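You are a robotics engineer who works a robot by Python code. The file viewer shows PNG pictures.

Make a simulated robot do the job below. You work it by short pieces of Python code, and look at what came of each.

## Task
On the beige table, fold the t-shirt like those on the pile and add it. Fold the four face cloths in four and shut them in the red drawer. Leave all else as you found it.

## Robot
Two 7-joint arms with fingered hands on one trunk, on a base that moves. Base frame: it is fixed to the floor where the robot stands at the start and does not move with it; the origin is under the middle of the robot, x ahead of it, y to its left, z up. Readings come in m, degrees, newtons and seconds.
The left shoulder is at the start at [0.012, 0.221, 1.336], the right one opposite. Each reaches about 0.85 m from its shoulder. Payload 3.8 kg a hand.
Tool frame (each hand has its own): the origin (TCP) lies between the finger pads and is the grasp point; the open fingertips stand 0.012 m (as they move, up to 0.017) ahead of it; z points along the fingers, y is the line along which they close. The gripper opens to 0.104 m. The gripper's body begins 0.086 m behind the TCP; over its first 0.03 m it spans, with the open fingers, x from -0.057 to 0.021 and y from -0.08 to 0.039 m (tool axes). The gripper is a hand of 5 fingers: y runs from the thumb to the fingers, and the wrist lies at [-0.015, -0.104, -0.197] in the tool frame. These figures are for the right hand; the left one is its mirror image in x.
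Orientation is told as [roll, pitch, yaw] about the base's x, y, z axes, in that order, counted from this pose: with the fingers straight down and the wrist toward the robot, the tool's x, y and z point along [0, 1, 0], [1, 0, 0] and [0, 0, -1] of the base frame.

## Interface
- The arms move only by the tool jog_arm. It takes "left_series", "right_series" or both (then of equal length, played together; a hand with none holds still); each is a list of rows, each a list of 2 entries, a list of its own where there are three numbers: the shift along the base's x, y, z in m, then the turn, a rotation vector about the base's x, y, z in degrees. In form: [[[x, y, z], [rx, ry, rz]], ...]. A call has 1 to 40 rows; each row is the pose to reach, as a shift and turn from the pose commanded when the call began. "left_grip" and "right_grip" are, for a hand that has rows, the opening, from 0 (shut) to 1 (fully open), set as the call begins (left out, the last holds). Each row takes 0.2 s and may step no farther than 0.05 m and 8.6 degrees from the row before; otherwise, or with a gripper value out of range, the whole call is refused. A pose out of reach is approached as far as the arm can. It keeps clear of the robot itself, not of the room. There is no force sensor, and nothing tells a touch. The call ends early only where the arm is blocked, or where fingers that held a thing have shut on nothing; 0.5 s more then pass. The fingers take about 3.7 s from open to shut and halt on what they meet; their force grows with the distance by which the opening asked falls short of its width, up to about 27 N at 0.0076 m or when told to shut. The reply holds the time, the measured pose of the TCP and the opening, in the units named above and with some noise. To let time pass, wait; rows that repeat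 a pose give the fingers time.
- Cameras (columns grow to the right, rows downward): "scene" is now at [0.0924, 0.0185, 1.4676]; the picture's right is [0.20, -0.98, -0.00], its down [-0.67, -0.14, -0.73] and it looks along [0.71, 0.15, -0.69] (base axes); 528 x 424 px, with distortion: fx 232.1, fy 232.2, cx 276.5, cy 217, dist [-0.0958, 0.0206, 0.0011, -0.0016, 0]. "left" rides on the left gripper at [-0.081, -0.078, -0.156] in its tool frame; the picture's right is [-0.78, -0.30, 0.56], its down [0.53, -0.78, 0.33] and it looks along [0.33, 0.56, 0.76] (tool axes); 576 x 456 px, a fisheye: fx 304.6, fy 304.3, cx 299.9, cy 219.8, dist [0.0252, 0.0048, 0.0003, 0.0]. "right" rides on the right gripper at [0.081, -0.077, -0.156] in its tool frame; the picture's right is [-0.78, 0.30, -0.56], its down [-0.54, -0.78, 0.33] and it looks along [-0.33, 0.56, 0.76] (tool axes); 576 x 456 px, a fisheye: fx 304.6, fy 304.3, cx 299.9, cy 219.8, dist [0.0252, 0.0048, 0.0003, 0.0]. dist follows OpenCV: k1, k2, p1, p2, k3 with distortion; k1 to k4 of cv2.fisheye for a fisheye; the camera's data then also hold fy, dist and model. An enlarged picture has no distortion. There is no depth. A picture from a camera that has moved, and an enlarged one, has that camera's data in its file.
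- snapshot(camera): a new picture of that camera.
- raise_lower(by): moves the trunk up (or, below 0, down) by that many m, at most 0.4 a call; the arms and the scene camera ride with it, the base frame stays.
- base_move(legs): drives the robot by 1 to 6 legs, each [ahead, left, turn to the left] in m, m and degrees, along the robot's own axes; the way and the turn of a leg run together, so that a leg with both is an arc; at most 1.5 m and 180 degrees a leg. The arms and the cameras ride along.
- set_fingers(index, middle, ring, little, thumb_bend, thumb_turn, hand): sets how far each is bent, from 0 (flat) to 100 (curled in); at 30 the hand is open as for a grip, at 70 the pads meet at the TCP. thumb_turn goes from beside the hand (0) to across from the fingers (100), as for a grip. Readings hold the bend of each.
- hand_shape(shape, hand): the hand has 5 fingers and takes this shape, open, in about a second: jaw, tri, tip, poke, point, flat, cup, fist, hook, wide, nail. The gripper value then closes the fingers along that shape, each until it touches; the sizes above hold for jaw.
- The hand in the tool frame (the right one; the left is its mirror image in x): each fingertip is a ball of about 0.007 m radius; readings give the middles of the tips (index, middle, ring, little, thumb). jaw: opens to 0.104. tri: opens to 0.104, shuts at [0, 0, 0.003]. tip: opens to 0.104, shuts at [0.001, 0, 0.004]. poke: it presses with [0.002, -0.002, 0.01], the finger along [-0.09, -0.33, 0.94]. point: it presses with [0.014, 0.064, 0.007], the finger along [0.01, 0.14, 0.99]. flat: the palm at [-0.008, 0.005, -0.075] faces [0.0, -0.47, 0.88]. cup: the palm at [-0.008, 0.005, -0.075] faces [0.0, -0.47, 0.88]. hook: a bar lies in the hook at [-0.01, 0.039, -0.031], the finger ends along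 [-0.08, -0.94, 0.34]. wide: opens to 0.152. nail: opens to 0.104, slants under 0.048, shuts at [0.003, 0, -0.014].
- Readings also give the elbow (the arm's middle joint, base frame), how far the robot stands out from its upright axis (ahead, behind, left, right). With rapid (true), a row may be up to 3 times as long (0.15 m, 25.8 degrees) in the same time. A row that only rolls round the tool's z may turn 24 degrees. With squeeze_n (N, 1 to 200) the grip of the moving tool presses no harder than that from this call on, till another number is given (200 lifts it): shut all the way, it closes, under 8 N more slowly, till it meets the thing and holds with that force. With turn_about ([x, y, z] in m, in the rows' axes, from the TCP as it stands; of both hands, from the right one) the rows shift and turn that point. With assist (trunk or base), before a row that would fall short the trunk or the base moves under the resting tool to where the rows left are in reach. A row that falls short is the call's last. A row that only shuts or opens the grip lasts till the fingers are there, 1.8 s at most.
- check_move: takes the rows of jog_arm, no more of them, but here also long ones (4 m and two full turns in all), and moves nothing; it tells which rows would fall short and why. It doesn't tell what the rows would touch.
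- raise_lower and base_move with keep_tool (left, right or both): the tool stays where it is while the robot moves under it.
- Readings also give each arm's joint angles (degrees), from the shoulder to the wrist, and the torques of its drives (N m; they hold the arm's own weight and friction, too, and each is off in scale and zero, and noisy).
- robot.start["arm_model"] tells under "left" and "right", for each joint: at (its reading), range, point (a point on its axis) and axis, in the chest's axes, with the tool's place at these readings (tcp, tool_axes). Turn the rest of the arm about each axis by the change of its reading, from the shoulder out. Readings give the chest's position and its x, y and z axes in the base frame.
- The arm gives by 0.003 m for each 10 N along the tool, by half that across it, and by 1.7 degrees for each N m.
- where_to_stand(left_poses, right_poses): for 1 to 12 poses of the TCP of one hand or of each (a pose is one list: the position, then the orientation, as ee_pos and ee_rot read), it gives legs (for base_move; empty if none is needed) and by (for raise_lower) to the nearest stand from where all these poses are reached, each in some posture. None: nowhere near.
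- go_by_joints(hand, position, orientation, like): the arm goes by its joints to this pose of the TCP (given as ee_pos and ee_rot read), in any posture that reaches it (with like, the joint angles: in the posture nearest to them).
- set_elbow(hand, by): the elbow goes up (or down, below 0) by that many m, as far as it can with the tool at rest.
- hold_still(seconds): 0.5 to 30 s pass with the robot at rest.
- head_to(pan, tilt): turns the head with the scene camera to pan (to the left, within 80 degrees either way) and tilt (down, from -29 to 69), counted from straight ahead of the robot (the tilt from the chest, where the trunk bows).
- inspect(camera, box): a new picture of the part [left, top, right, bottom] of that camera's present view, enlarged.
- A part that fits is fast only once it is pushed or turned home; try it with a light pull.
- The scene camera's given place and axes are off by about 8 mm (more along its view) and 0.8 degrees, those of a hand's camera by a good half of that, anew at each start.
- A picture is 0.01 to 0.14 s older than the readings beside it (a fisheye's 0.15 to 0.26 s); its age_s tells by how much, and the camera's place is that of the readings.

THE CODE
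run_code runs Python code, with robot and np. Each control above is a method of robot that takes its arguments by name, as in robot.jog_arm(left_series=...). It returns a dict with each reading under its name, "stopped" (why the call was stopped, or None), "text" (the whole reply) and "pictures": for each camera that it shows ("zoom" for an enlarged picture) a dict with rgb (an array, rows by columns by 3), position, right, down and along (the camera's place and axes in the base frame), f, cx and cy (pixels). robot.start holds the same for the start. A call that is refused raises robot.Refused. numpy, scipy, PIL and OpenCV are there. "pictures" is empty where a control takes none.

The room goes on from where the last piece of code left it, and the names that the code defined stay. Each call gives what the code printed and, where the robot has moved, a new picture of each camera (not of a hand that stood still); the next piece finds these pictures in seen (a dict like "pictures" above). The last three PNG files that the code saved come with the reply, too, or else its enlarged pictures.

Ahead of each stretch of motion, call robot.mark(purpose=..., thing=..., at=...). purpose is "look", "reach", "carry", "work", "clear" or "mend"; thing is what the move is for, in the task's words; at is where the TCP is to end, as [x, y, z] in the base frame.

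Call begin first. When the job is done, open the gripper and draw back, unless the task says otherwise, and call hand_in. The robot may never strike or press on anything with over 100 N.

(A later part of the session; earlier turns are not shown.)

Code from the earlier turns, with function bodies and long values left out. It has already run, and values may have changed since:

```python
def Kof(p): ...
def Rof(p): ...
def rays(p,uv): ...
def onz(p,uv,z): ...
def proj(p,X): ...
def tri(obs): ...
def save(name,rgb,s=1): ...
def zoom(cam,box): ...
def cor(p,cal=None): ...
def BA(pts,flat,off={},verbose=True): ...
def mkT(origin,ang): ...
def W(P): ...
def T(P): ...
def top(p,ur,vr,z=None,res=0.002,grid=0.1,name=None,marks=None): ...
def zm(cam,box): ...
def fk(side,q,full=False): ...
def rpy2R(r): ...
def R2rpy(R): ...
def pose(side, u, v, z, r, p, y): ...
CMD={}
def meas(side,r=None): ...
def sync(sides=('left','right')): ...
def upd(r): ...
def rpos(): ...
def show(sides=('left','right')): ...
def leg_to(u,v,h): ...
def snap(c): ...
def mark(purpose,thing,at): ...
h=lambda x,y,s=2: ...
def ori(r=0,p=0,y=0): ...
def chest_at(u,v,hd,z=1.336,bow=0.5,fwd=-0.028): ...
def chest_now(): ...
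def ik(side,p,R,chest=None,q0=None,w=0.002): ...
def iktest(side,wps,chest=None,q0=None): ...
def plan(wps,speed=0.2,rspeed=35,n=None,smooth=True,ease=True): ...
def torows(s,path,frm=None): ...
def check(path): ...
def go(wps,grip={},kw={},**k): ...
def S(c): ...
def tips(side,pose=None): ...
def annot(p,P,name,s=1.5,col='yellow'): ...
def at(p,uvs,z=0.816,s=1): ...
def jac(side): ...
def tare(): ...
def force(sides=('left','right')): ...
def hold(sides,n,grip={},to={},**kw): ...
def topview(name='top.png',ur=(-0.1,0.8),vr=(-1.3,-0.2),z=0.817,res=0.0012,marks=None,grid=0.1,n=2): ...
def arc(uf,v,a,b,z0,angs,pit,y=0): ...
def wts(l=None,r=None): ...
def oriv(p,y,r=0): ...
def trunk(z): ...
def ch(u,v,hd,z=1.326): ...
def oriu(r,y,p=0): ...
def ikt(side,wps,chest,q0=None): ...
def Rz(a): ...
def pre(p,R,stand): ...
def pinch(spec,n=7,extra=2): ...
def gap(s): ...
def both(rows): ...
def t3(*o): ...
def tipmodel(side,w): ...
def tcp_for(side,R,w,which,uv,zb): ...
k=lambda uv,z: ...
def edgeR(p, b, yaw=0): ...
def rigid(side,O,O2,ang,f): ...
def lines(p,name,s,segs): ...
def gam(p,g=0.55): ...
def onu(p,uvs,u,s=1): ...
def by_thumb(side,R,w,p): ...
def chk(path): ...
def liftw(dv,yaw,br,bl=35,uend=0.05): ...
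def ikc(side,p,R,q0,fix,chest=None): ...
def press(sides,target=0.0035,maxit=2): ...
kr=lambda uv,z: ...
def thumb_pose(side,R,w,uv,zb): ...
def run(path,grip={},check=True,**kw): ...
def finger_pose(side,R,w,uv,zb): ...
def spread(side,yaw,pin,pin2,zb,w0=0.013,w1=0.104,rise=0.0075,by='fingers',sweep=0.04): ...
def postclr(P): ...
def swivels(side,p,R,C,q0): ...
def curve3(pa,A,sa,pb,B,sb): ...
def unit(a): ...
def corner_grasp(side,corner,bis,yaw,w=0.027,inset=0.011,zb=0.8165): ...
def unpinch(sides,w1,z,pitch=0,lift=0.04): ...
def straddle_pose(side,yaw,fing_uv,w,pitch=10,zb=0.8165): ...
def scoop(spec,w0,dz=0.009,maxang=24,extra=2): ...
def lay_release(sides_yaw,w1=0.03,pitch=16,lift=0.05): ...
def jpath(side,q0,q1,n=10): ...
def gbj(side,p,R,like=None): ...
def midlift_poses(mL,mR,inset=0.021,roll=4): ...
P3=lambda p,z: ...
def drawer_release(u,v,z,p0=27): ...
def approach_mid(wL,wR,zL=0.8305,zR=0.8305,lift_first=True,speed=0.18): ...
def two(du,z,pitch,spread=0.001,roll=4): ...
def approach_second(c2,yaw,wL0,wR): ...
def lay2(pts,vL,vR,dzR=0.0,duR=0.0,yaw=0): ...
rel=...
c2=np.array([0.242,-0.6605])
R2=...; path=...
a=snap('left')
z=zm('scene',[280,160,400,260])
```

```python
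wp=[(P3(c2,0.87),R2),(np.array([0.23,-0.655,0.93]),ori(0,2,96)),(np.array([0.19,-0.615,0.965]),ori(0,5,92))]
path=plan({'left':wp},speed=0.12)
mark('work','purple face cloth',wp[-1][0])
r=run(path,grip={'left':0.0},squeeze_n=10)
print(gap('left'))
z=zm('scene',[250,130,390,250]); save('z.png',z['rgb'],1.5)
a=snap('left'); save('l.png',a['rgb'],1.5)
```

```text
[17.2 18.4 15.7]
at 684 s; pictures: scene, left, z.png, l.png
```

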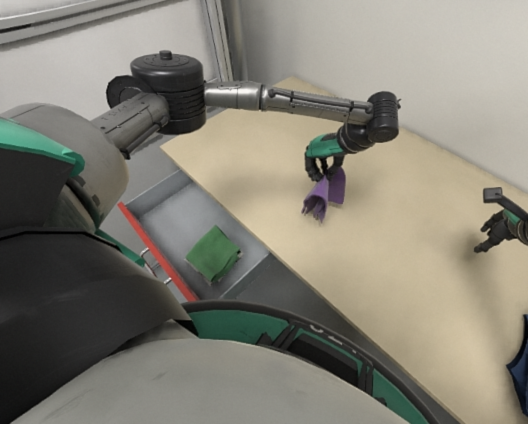

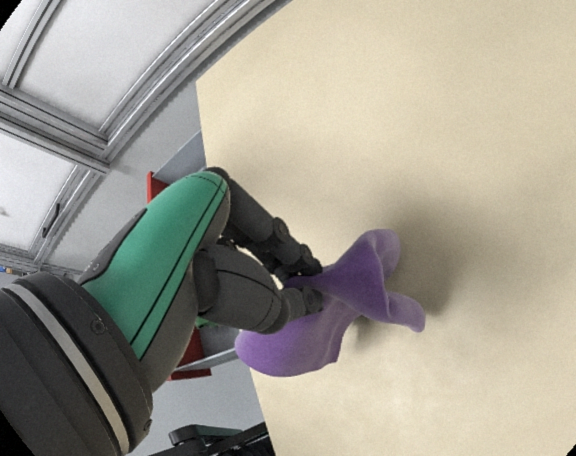

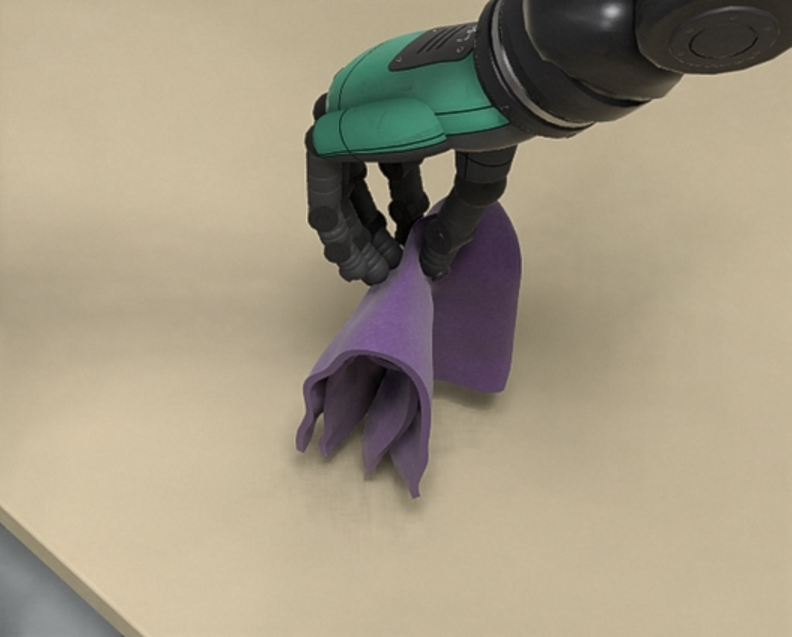

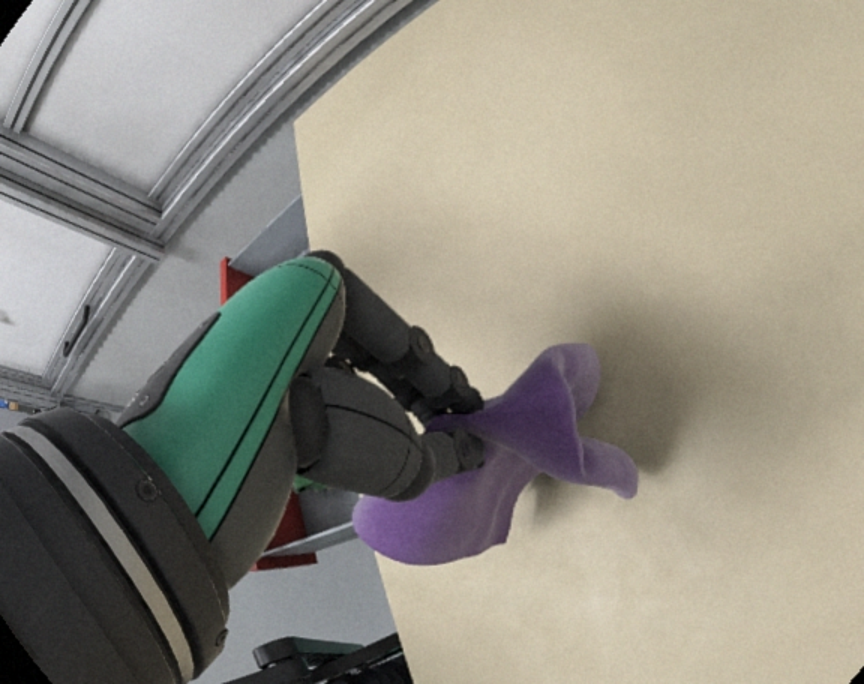

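```python
wp=[(np.array([0.10,-0.51,0.965]),ori(0,7,89)),(np.array([-0.015,-0.39,0.96]),ori(0,8,88)),(np.array([-0.10,-0.335,0.915]),ori(0,8,90)),(np.array([-0.11,-0.333,0.86]),ori(0,8,90)),(np.array([-0.11,-0.34,0.825]),ori(0,8,90))]
path=plan({'left':wp},speed=0.18); print(len(path['left']),chk(path))
mark('carry','purple face cloth',wp[-1][0])
r=run(path)
print(gap('left')); show(['left'])
a=snap('left'); save('l.png',a['rgb'],1.5)
z=zm('scene',[130,170,260,290]); save('z.png',z['rgb'],1.6)
```

```text
16 ['every row is in reach']
[18.3 18.5 15.8]
t 689.4 robot [-0.2489 -0.8604 15.1839] chest [-0.2677 -0.8647  1.2768] bow 1.9 out [0.58, 0.37, 0.58, 0.49]
left [-0.1096 -0.3395  0.8248] [ 0.4  7.8 90. ] w 0.0 err [ 0.4  0.5 -0.2] q [65.6, 92.3, -111.1, 118.7, 33.2, -64.1, 127.7] elbow [-0.3566 -0.3554  1.2591]
at 690 s; pictures: scene, left, l.png, z.png
```

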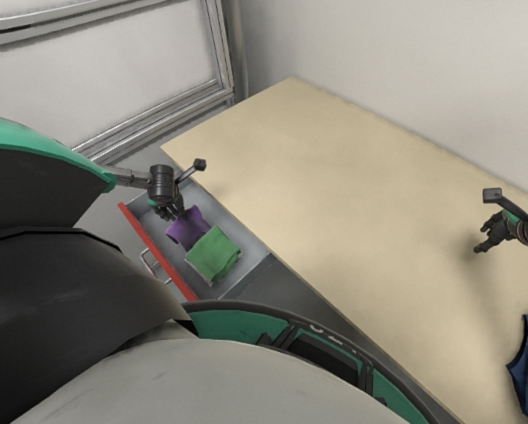

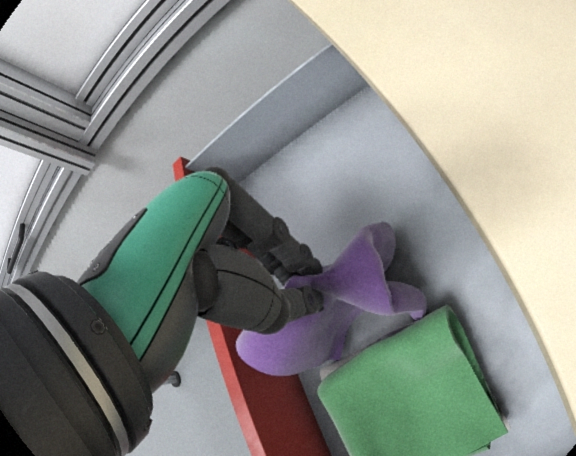

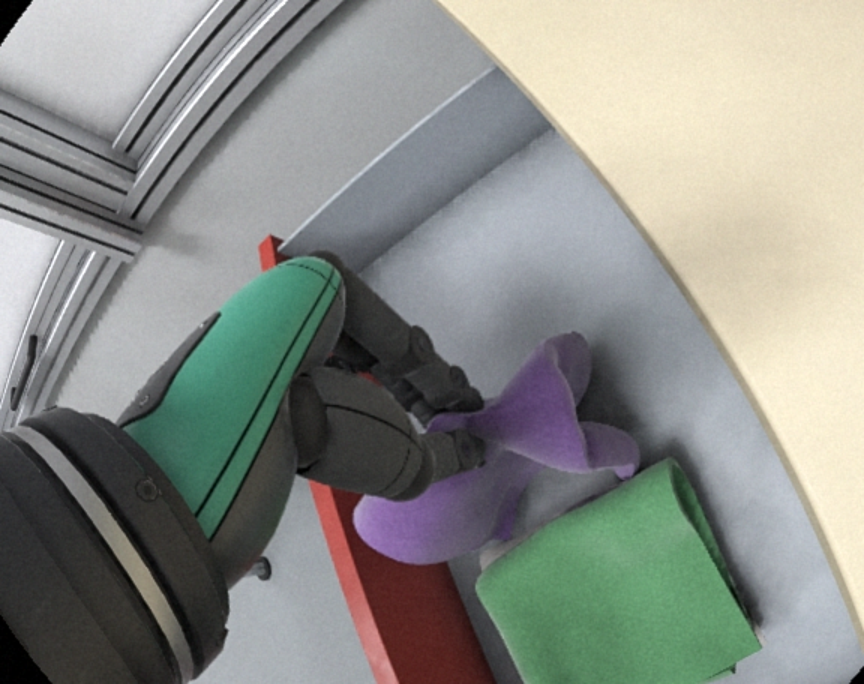

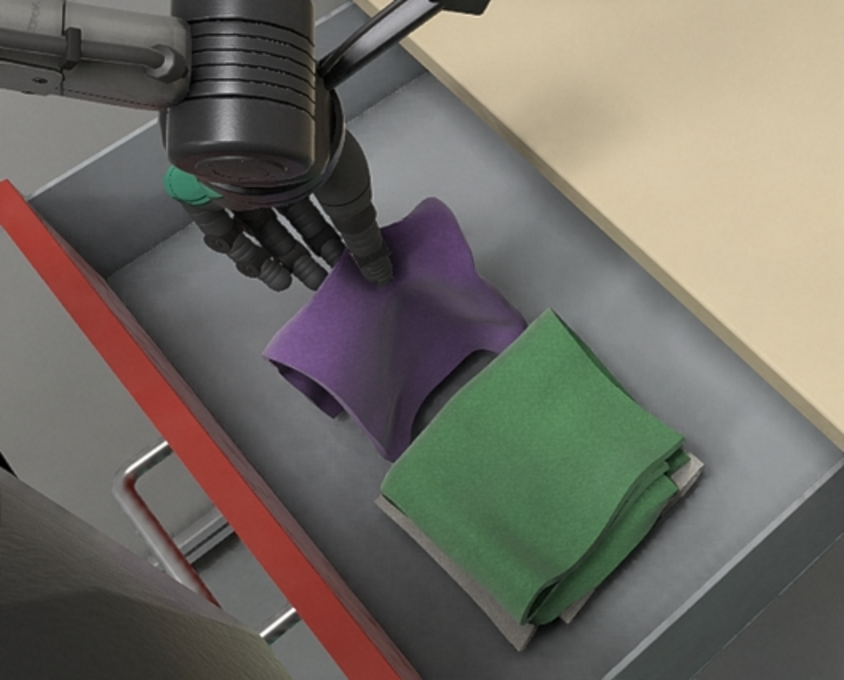

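```python
wp=[(np.array([-0.11,-0.338,0.797]),ori(0,10,90)),(np.array([-0.11,-0.315,0.766]),ori(0,16,90)),(np.array([-0.11,-0.275,0.737]),ori(0,21,90)),(np.array([-0.11,-0.23,0.716]),ori(0,24,90))]
path=plan({'left':wp},speed=0.09,rspeed=30)
mark('carry','purple face cloth',wp[-1][0])
r=run(path)
print(gap('left')); show(['left'])
a=snap('left'); save('l.png',a['rgb'],1.5)
z=zm('scene',[130,170,260,290]); save('z.png',z['rgb'],1.6)
```

```text
[18.3 18.5 15.8]
t 692.5 robot [-0.2489 -0.8604 15.1839] chest [-0.2679 -0.8653  1.277 ] bow 1.9 out [0.58, 0.37, 0.65, 0.5]
left [-0.1084 -0.2296  0.7173] [ 0.3 23.7 90. ] w 0.0 err [1.6 0.4 1.3] q [60.3, 73.5, -117.0, 69.0, 82.5, -30.1, 83.9] elbow [-0.2788 -0.3551  1.208 ]
at 693 s; pictures: scene, left, l.png, z.png
```

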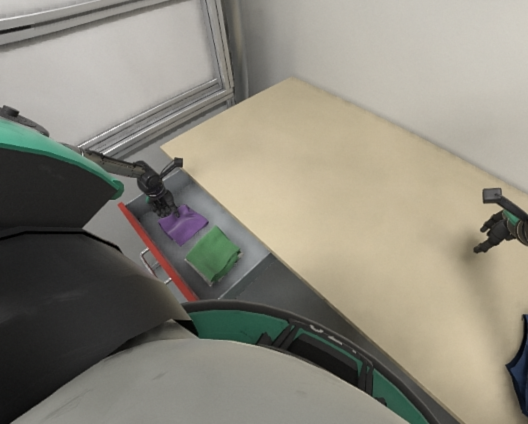

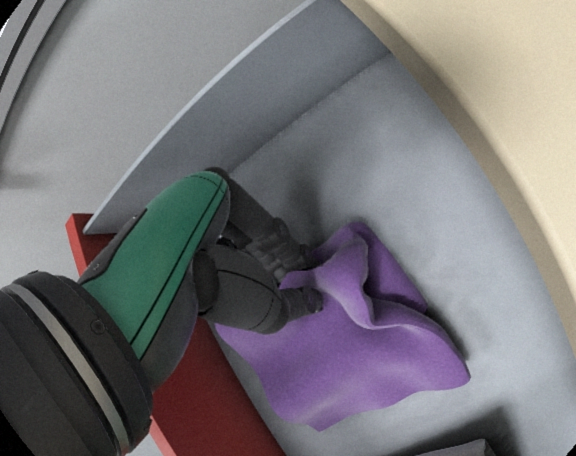

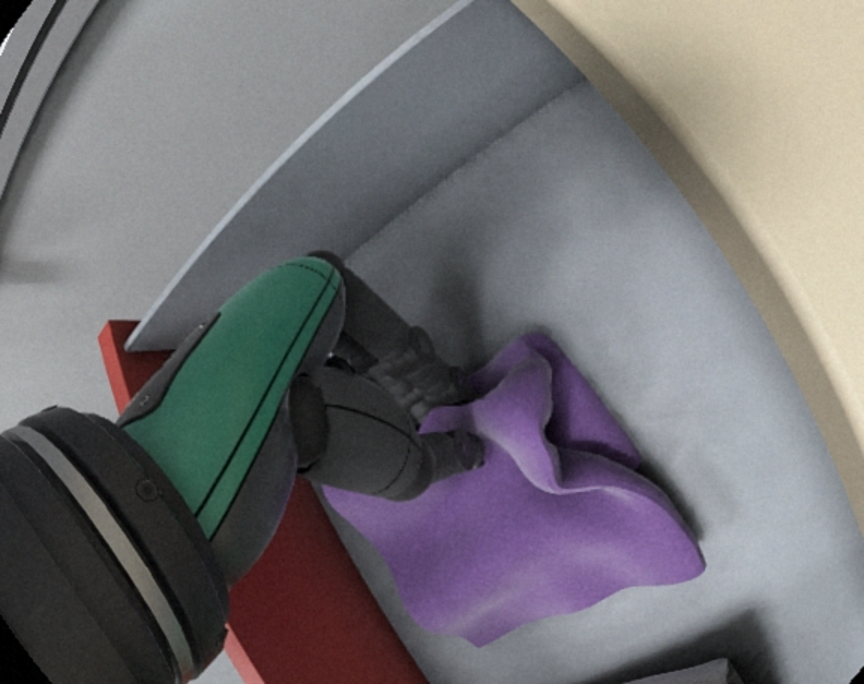

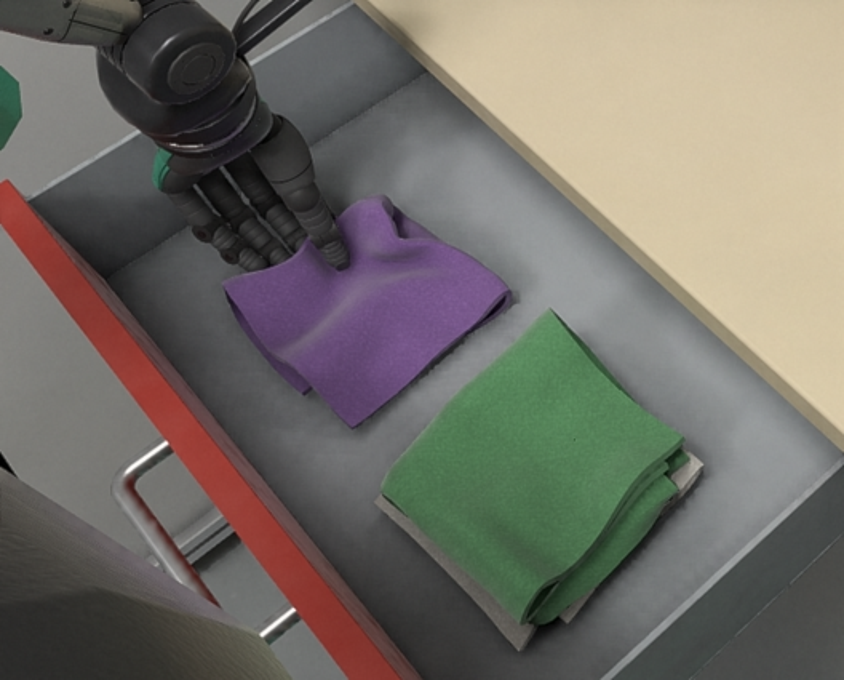

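```python
for nm,px in dict(lower_near=(308,392),upper_near=(355,427),upper_far=(512,297)).items(): print(nm,at(z,[px],0.695,1.6))
print(at(a,[(640,465),(705,570)],0.695,1.5))
print('wall top',at(a,[(127,349),(470,3)],0.775,1.5),'foot',at(a,[(345,258),(582,80)],0.689,1.5))
```

```text
lower_near [[-0.1779 -0.3029  0.695 ]]
upper_near [[-0.1709 -0.3444  0.695 ]]
upper_far [[-0.0484 -0.3382  0.695 ]]
[[-0.0538 -0.2889  0.695 ]
 [-0.0505 -0.3488  0.695 ]]
wall top [[-0.2249 -0.1236  0.775 ]
 [-0.0059 -0.1273  0.775 ]] foot [[-0.1311 -0.1255  0.689 ]
 [ 0.0222 -0.1284  0.689 ]]
at 693 s; pictures: none, as the robot has not moved
```

```python
wp=[(np.array([-0.11,-0.224,0.735]),ori(0,20,90)),(np.array([-0.11,-0.207,0.75]),ori(0,14,90)),(np.array([-0.11,-0.192,0.75]),ori(0,10,90))]
path=plan({'left':wp},speed=0.06,rspeed=20)
mark('mend','purple face cloth',wp[-1][0])
r=run(path)
print(gap('left')); show(['left'])
a=snap('left'); save('l.png',a['rgb'],1.5)
z=zm('scene',[130,170,260,290]); save('z.png',z['rgb'],1.6)
```

```text
[17.8 19.2 15.3]
t 694.9 robot [-0.2489 -0.8604 15.1839] chest [-0.2677 -0.8645  1.2769] bow 1.9 out [0.58, 0.37, 0.67, 0.49]
left [-0.1101 -0.1928  0.7498] [ 0.2 10.  90.3] w 0.0 err [-0.1 -0.8 -0.2] q [63.4, 79.1, -116.1, 78.3, 50.9, -36.6, 109.8] elbow [-0.2998 -0.3515  1.226 ]
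at 695 s; pictures: scene, left, l.png, z.png
```

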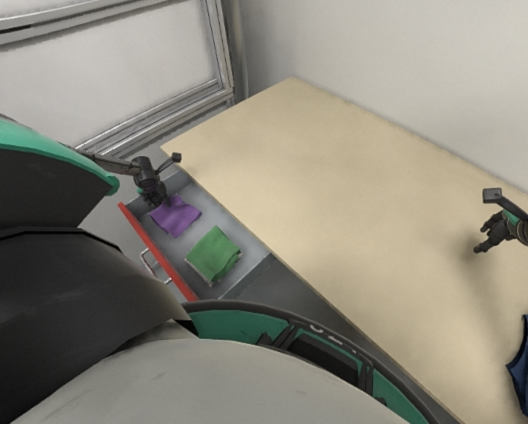

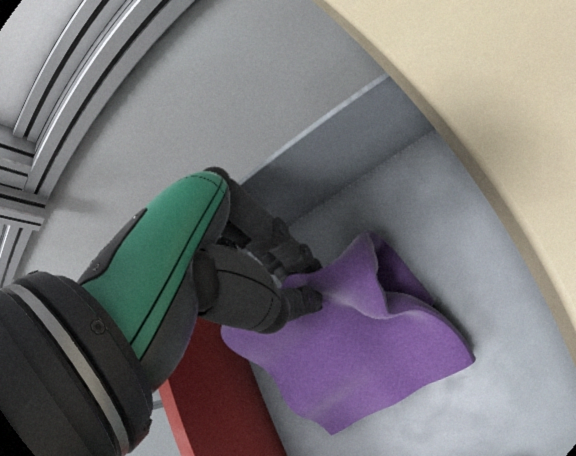

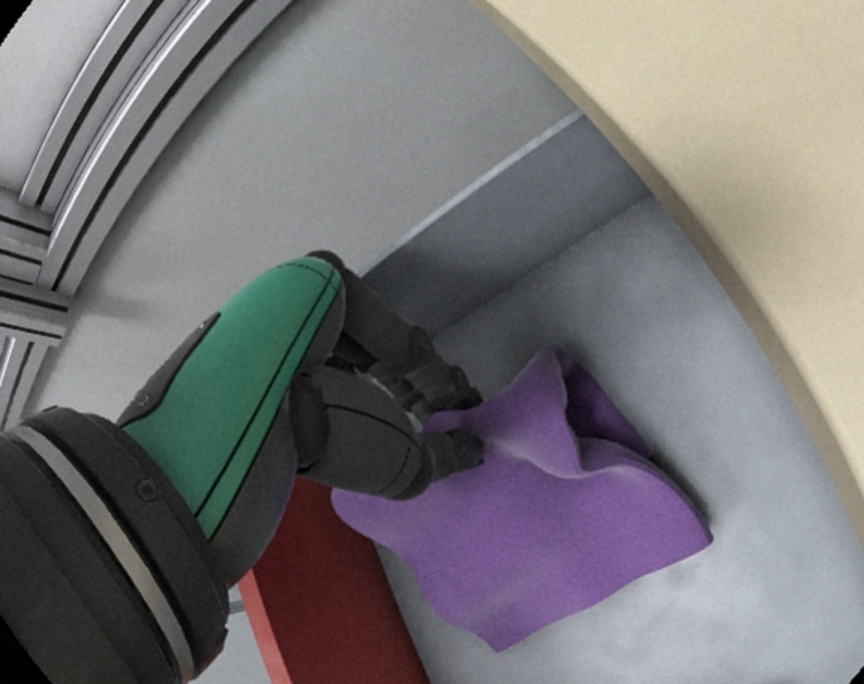

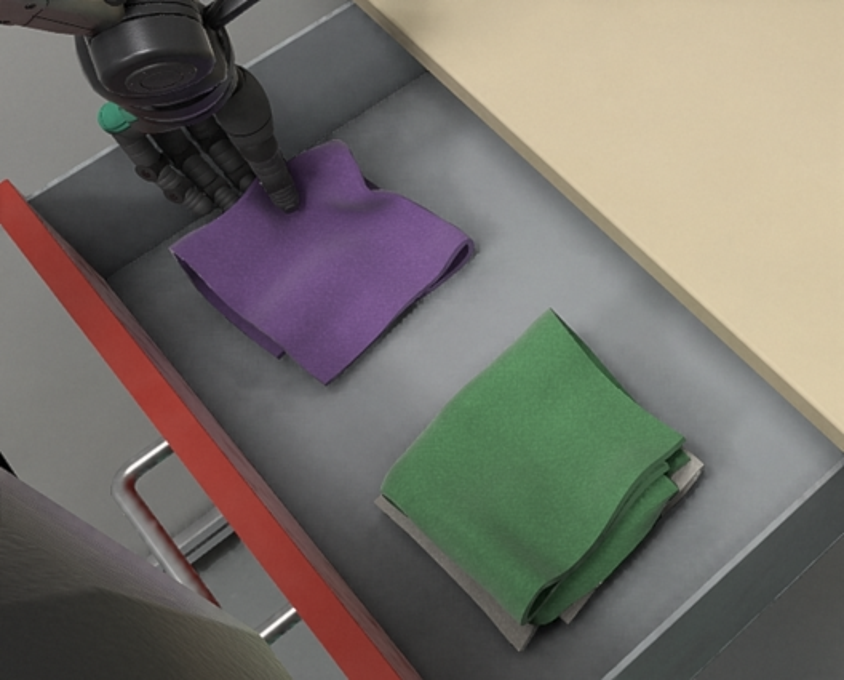

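```python
wp=[(np.array([-0.11,-0.215,0.79]),ori(0,13,90)),(np.array([-0.11,-0.27,0.835]),ori(0,20,90)),(np.array([-0.11,-0.325,0.84]),ori(0,27,90))]
path=plan({'left':wp},speed=0.1,rspeed=25); print(chk(path))
mark('mend','purple face cloth',wp[-1][0])
r=run(path)
print(gap('left')); show(['left'])
a=snap('left'); save('l.png',a['rgb'],1.5)
z=zm('scene',[130,170,260,290]); save('z.png',z['rgb'],1.6)
```

```text
['every row is in reach']
[16.6 19.2 15.6]
t 697.3 robot [-0.2489 -0.8604 15.1839] chest [-0.2676 -0.8644  1.2769] bow 1.9 out [0.58, 0.37, 0.57, 0.49]
left [-0.11   -0.3255  0.8394] [ 0.4 26.9 90.2] w 0.0 err [-0.  -0.5 -0.6] q [68.6, 97.2, -106.7, 108.5, 65.7, -52.5, 97.3] elbow [-0.3767 -0.361   1.2709]
at 698 s; pictures: scene, left, l.png, z.png
```

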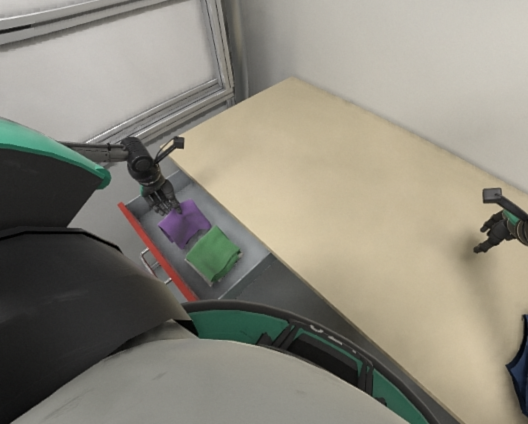

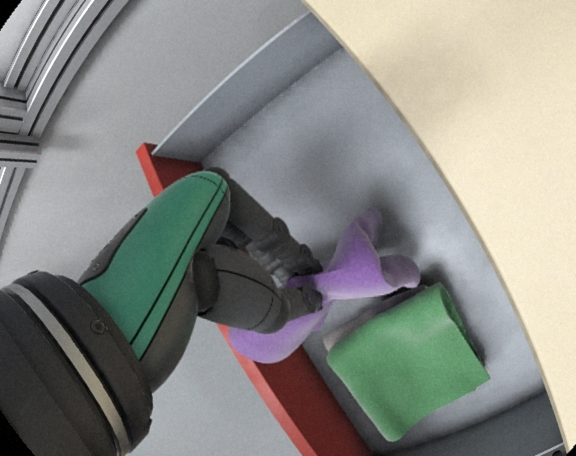

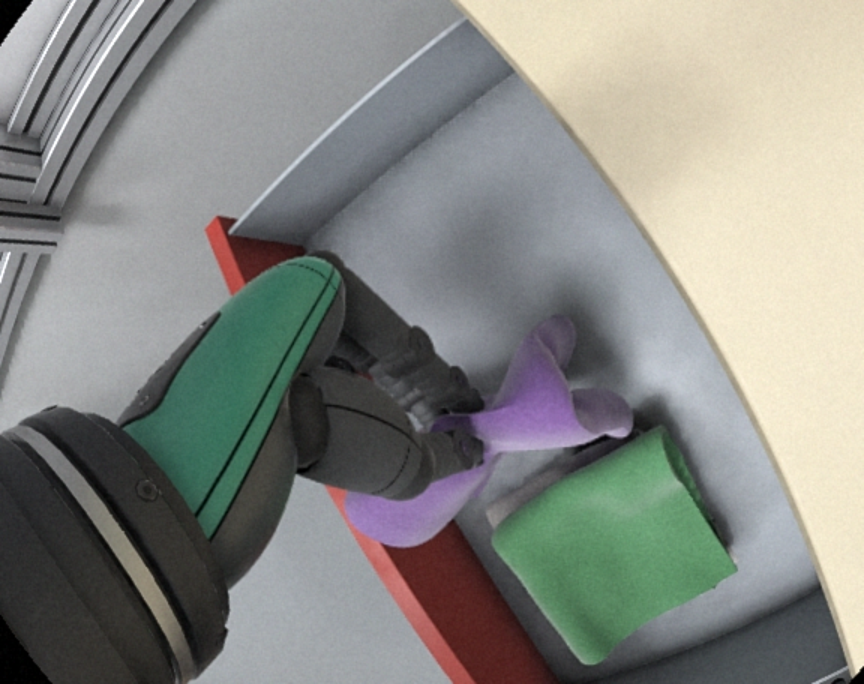

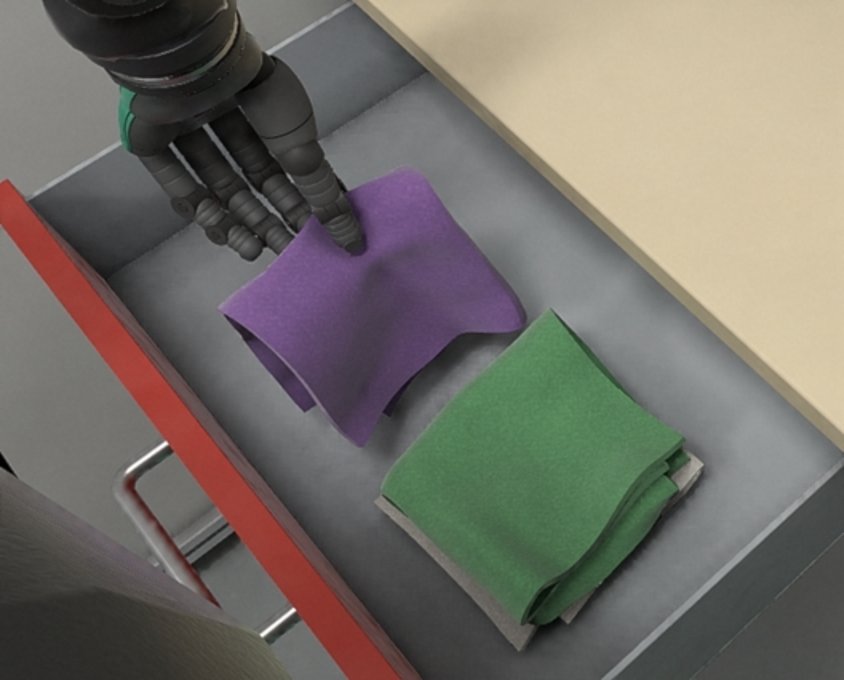

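```python
print('trail far',t3((z,520,326,1.6),(a,628,430,1.5)))
for zz in (0.72,0.735,0.75): print(zz,'lead far',at(a,[(562,318)],zz,1.5)[0,:2],'lead near',at(z,[(306,412)],zz,1.6)[0,:2],'trail near',at(z,[(362,446)],zz,1.6)[0,:2])
```

```text
trail far (array([-0.0645, -0.3885,  0.7393]), [0.0014, 0.0014])
0.72 lead far [-0.0645 -0.3096] lead near [-0.186  -0.3317] trail near [-0.1752 -0.3744]
0.735 lead far [-0.0626 -0.3103] lead near [-0.1859 -0.3424] trail near [-0.1753 -0.3841]
0.75 lead far [-0.0606 -0.311 ] lead near [-0.1857 -0.3532] trail near [-0.1754 -0.3939]
at 698 s; pictures: none, as the robot has not moved
```

```python
wp=[(np.array([-0.11,-0.345,0.818]),ori(0,27,90)),(np.array([-0.11,-0.335,0.80]),ori(0,27,90)),(np.array([-0.11,-0.298,0.791]),ori(0,27,90)),(np.array([-0.11,-0.258,0.775]),ori(0,26,90)),(np.array([-0.11,-0.226,0.748]),ori(0,23,90)),(np.array([-0.11,-0.21,0.722]),ori(0,18,90))]
path=plan({'left':wp},speed=0.075,rspeed=25)
mark('mend','purple face cloth',wp[-1][0])
r=run(path)
print(gap('left')); show(['left'])
a=snap('left'); save('l.png',a['rgb'],1.5)
z=zm('scene',[130,170,260,290]); save('z.png',z['rgb'],1.6)
```

```text
[17.  17.4 15. ]
t 701.2 robot [-0.2489 -0.8604 15.1839] chest [-0.2675 -0.8647  1.2759] bow 1.9 out [0.58, 0.37, 0.66, 0.49]
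left [-0.1098 -0.2109  0.7221] [ 0.3 17.9 90.4] w 0.0 err [ 0.2 -0.9  0.1] q [63.2, 74.4, -120.1, 71.2, 69.3, -30.3, 96.6] elbow [-0.2808 -0.3544  1.2129]
at 701 s; pictures: scene, left, l.png, z.png
```

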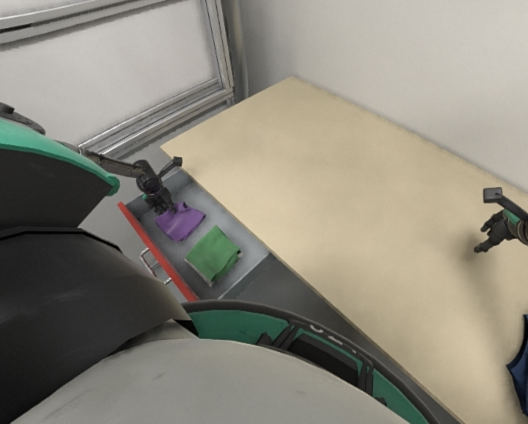

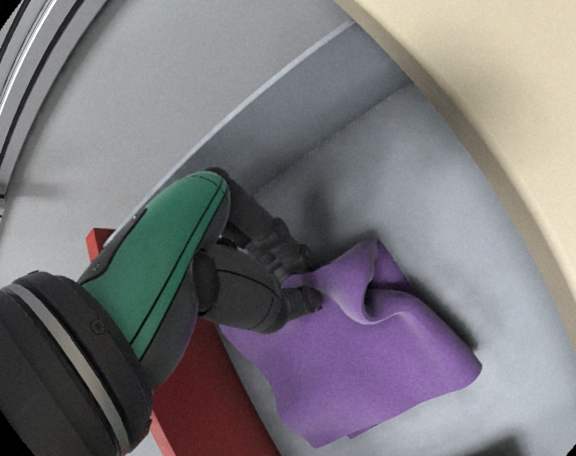

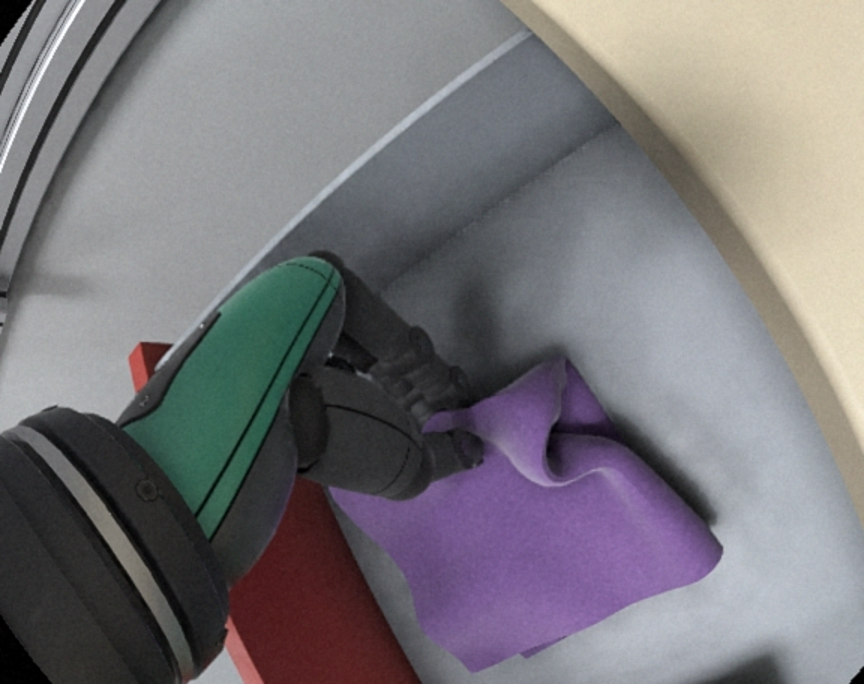

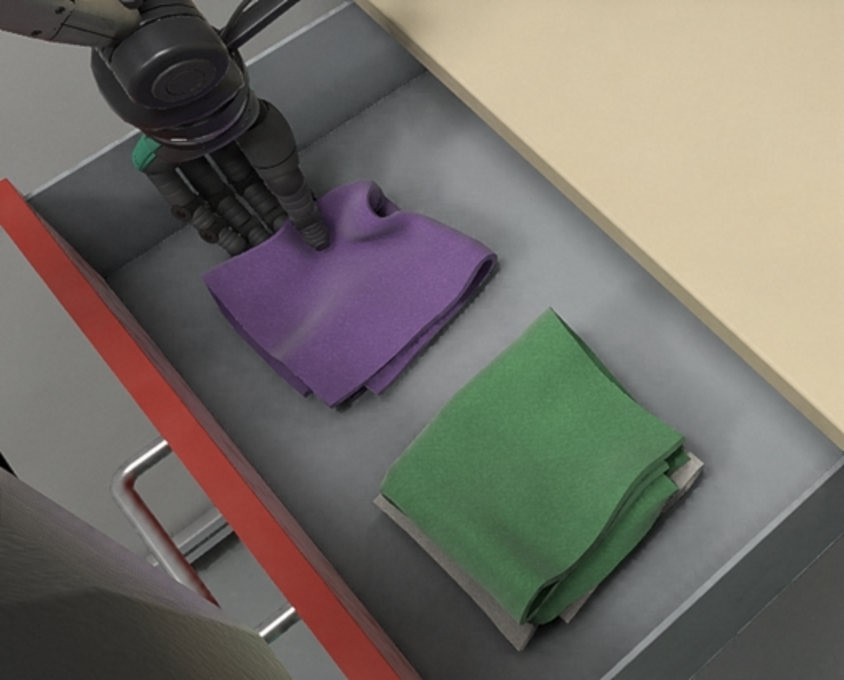

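```python
pts=[(-0.21,0.723,17),(-0.21,0.724,15),(-0.209,0.726,13),(-0.208,0.729,11),(-0.206,0.735,9),(-0.204,0.748,8),(-0.203,0.77,7),(-0.206,0.80,7),(-0.215,0.835,7)]
path={'left':[(np.array([-0.11,v_,z_]),ori(0,p_,90)) for v_,z_,p_ in pts]}
mark('clear','purple face cloth',path['left'][-1][0])
r=run(path,grip={'left':0.33},squeeze_n=200)
show(['left'])
a=snap('left'); save('l.png',a['rgb'],1.5)
z=zm('scene',[130,170,260,290]); save('z.png',z['rgb'],1.6)
im=top([z],(-0.25,0.02),(-0.62,-0.12),0.705,res=0.0005,grid=0.05,name='top.png')
```

```text
t 703.6 robot [-0.2489 -0.8604 15.1839] chest [-0.2674 -0.8643  1.2759] bow 1.9 out [0.58, 0.37, 0.65, 0.49]
left [-0.1097 -0.2152  0.8346] [ 0.3  7.  90.3] w 0.0354 err [ 0.3 -0.2 -0.4] q [70.9, 93.9, -110.6, 99.4, 44.5, -52.0, 108.0] elbow [-0.3627 -0.3574  1.2619]
at 704 s; pictures: scene, left, l.png, z.png, top.png
```

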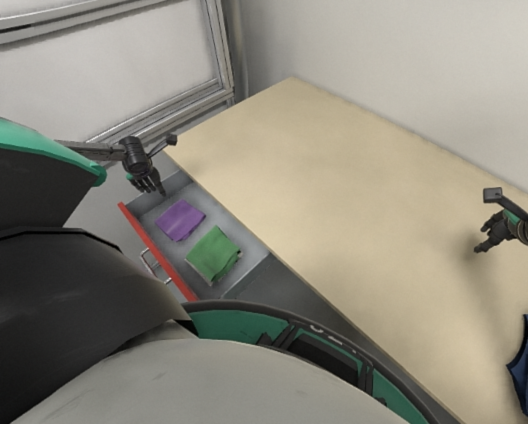

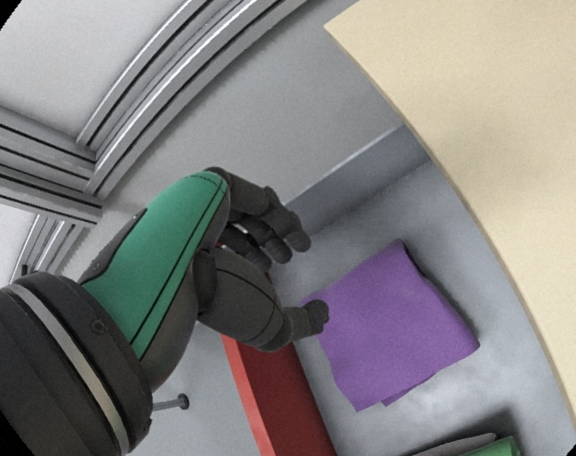

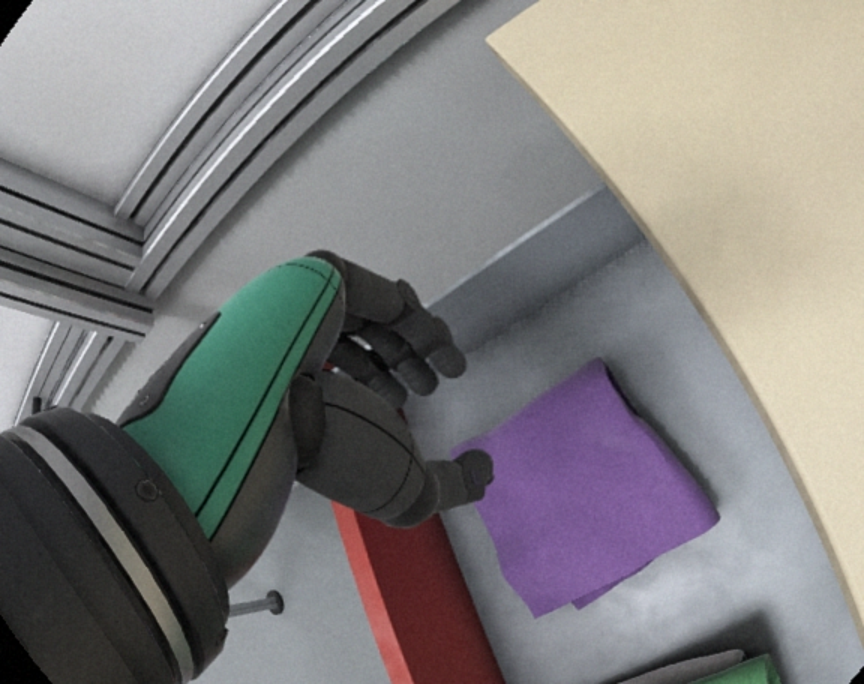

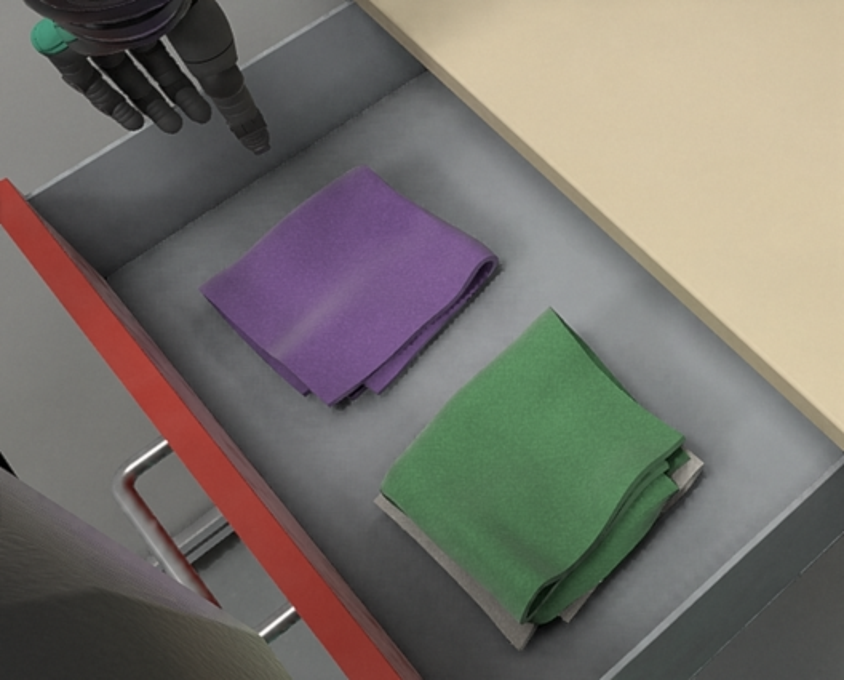

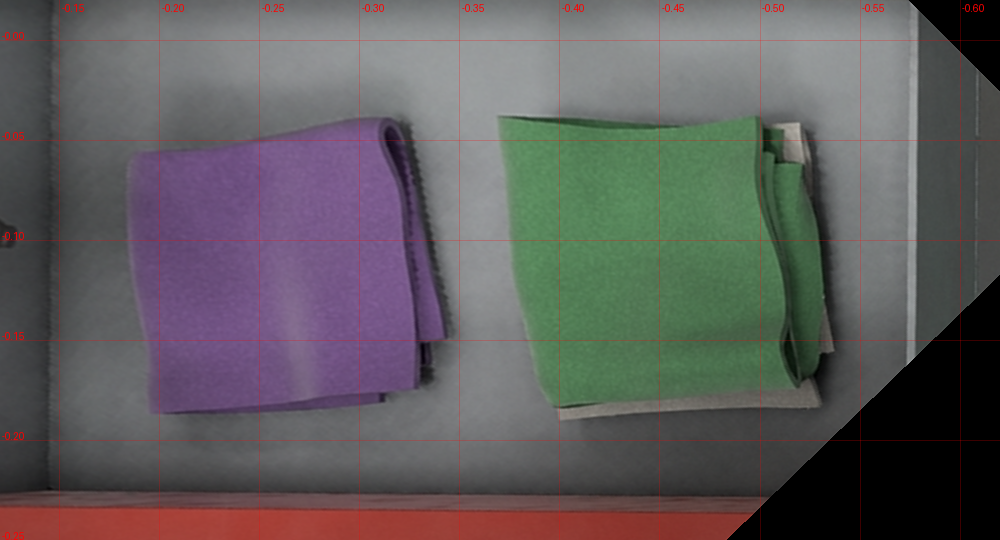

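```python
mark('look','orange face cloth',CMD['right'][0])
upd(robot.head_to(pan=-35,tilt=45))
b=snap('scene'); save('s.png',b['rgb'],1.6)
topview(ur=(-0.1,0.8),vr=(-1.7,-0.8),res=0.001,grid=0.1)
```

```text
at 705 s; pictures: scene, s.png, top.png
```

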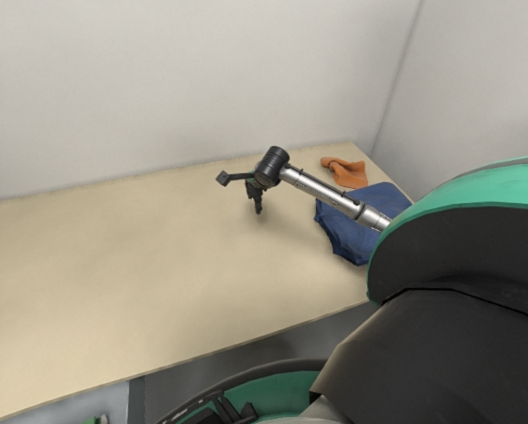

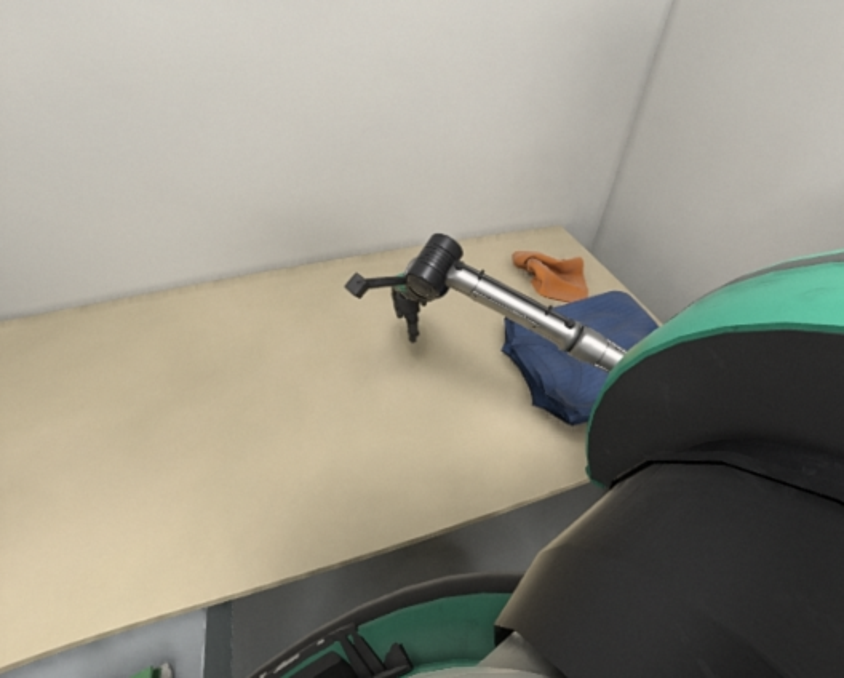

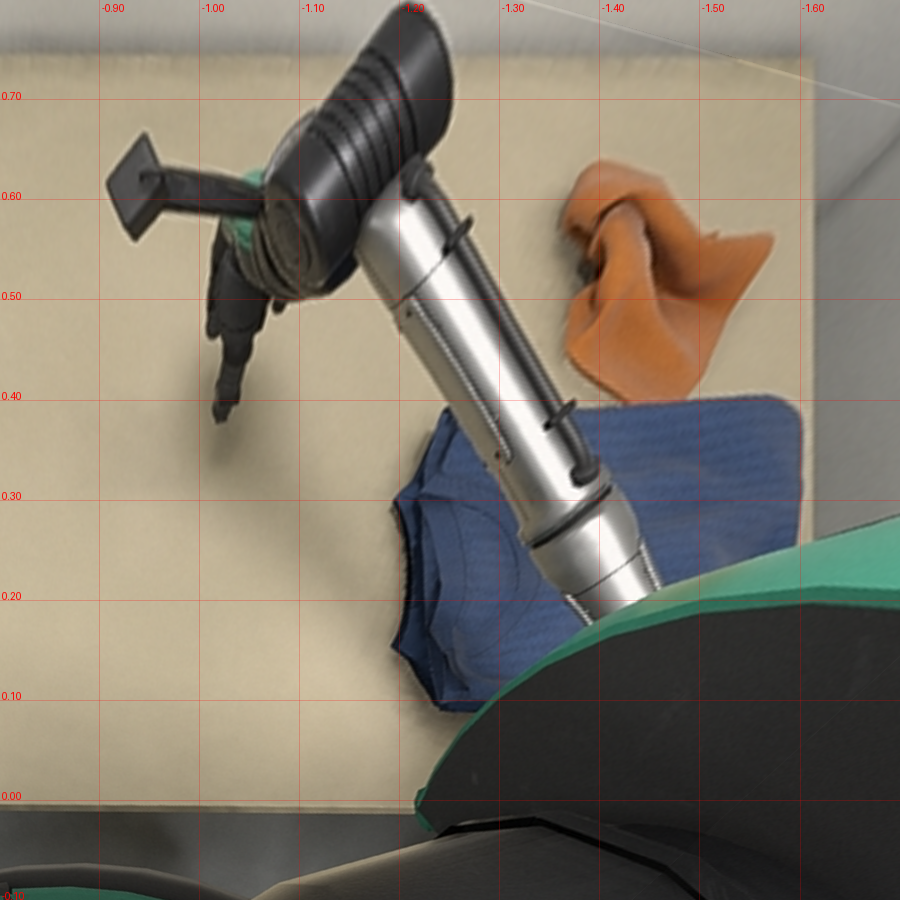

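```python
zo=zm('scene',[305,140,390,205]); save('zo.png',zo['rgb'],1.8)
show()
am=robot.start['arm_model']['right']; print(am['point'][:2])
print(chest_now())
```

```text
t 705.3 robot [-0.2489 -0.8604 15.1839] chest [-0.2677 -0.8646  1.2759] bow 1.9 out [0.58, 0.37, 0.65, 0.49]
left [-0.1098 -0.2154  0.8345] [ 0.2  7.1 90.3] w 0.0354 err [ 0.2 -0.4 -0.5] q [70.9, 93.8, -110.7, 99.4, 44.6, -51.9, 108.0] elbow [-0.3624 -0.3564  1.262 ]
right [ 0.3251 -1.0009  0.9299] [ 0.2  0.  -0. ] w 0.0517 err [ 0.1 -0.9 -0.1] q [20.7, 44.0, -24.2, 106.2, 22.7, -75.5, 45.3] elbow [-0.0253 -1.2285  1.0771]
[[0.0398, -0.1522, 0.0002], [0.0398, -0.2212, 0.0002]]
(array([-0.2677, -0.8646,  1.2759]), array([[ 0.9634, -0.266 ,  0.0321],
       [ 0.2659,  0.964 ,  0.009 ],
       [-0.0334, -0.0001,  0.9994]]))
at 705 s; pictures: zo.png
```

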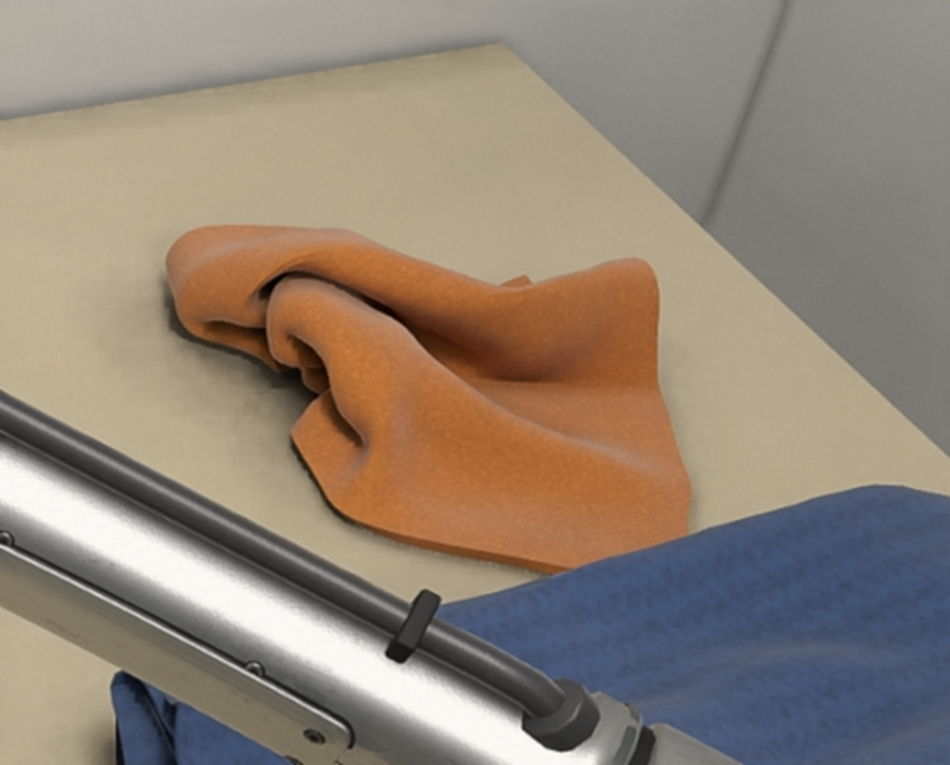

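```python
wR=[(np.array([0.36,-1.12,0.965]),ori(0,-2,-10)),(np.array([0.40,-1.27,0.975]),ori(0,-4,-22)),(np.array([0.42,-1.37,0.965]),ori(0,-5,-30))]
wL=[(np.array([-0.07,-0.25,0.89]),ori(0,5,72)),(np.array([0.06,-0.33,0.93]),ori(0,2,35)),(np.array([0.16,-0.42,0.94]),ori(0,0,5))]
path=plan({'left':wL,'right':wR},speed=0.2,rspeed=38); print(len(path['left']),chk(path))
print(ikt('right',wR,chest_now()))
print(ikt('right',[(np.array([0.445,-1.395,0.832]),ori(0,0,-30)),(np.array([0.435,-1.40,0.832]),ori(0,-3,-30))],chest_now()))
```

```text
14 ['every row is in reach']
  r [ 0.36  -1.12   0.965] err 0mm 0deg [ 16  53 -12 102  30 -73  44] elb [-0.04 -1.27  1.11] wr [ 0.25 -1.12  1.16]
  r [ 0.4   -1.27   0.975] err 0mm 0deg [ 17  59  -5  84  34 -65  39] elb [-0.04 -1.29  1.13] wr [ 0.28 -1.24  1.16]
  r [ 0.42  -1.37   0.965] err 0mm 0deg [ 25  58  -6  65  34 -58  32] elb [-0.02 -1.28  1.14] wr [ 0.31 -1.32  1.15]
[ 25.1993  58.1613  -5.6109  64.8375  33.8029 -57.7464  32.3912]
  r [ 0.445 -1.395  0.832] err 15mm 1deg [ 54  42 -14  11  33 -33   8] elb [ 0.07 -1.2   1.16] wr [ 0.33 -1.35  1.03]
  r [ 0.435 -1.4    0.832] err 5mm 0deg [ 52  42 -13  11  34 -30   7] elb [ 0.06 -1.2   1.16] wr [ 0.32 -1.35  1.02]
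[ 52.4232  42.2957 -12.9507  10.9506  34.1967 -30.0478   6.6703]
at 705 s; pictures: scene
```

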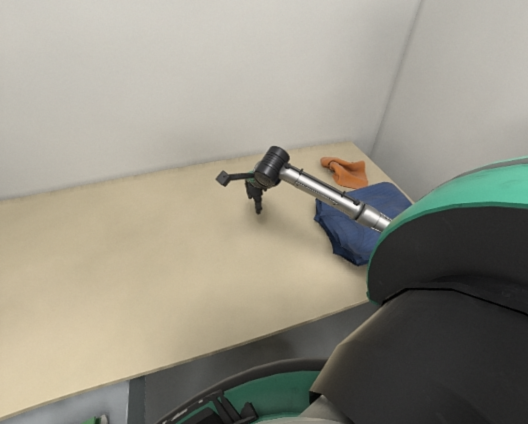

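```python
Ro=ori(0,1,-50)
po=np.array(finger_pose('right',Ro,0.052,(0.455,-1.39),0.8185)); print(po)
wR=[(np.array([0.38,-1.10,0.95]),ori(0,0,-15)),(np.array([0.435,-1.24,0.95]),ori(0,0,-35)),(np.array([0.44,-1.335,0.915]),ori(0,1,-47)),(P3(po,0.885),Ro)]
wL=[(np.array([-0.07,-0.25,0.89]),ori(0,5,72)),(np.array([0.04,-0.32,0.93]),ori(0,2,40)),(np.array([0.12,-0.39,0.94]),ori(0,1,15)),(np.array([0.16,-0.42,0.94]),ori(0,0,5))]
path=plan({'left':wL,'right':wR},speed=0.2,rspeed=38); print(len(path['left']),chk(path))
print(ikt('right',wR+[(po,Ro)],chest_now()))
```

```text
[ 0.4358 -1.3632  0.8301]
13 ['every row is in reach']
  r [ 0.38 -1.1   0.95] err 0mm 0deg [ 25  47 -18  95  24 -76  47] elb [-0.01 -1.24  1.1 ] wr [ 0.28 -1.09  1.15]
  r [ 0.435 -1.24   0.95 ] err 0mm 0deg [ 35  47 -16  70  22 -73  48] elb [ 0.02 -1.23  1.12] wr [ 0.34 -1.19  1.15]
  r [ 0.44  -1.335  0.915] err 0mm 0deg [ 42  46 -16  48  19 -64  48] elb [ 0.03 -1.22  1.14] wr [ 0.36 -1.27  1.11]
  r [ 0.436 -1.363  0.885] err 0mm 0deg [ 46  45 -17  36  17 -57  48] elb [ 0.05 -1.21  1.14] wr [ 0.36 -1.3   1.08]
  r [ 0.436 -1.363  0.83 ] err 3mm 0deg [ 56  37 -21  11  14 -41  46] elb [ 0.08 -1.17  1.16] wr [ 0.36 -1.29  1.03]
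[ 56.4659  37.3845 -20.5985  11.0514  14.1576 -41.4962  45.8614]
at 705 s; pictures: scene
```

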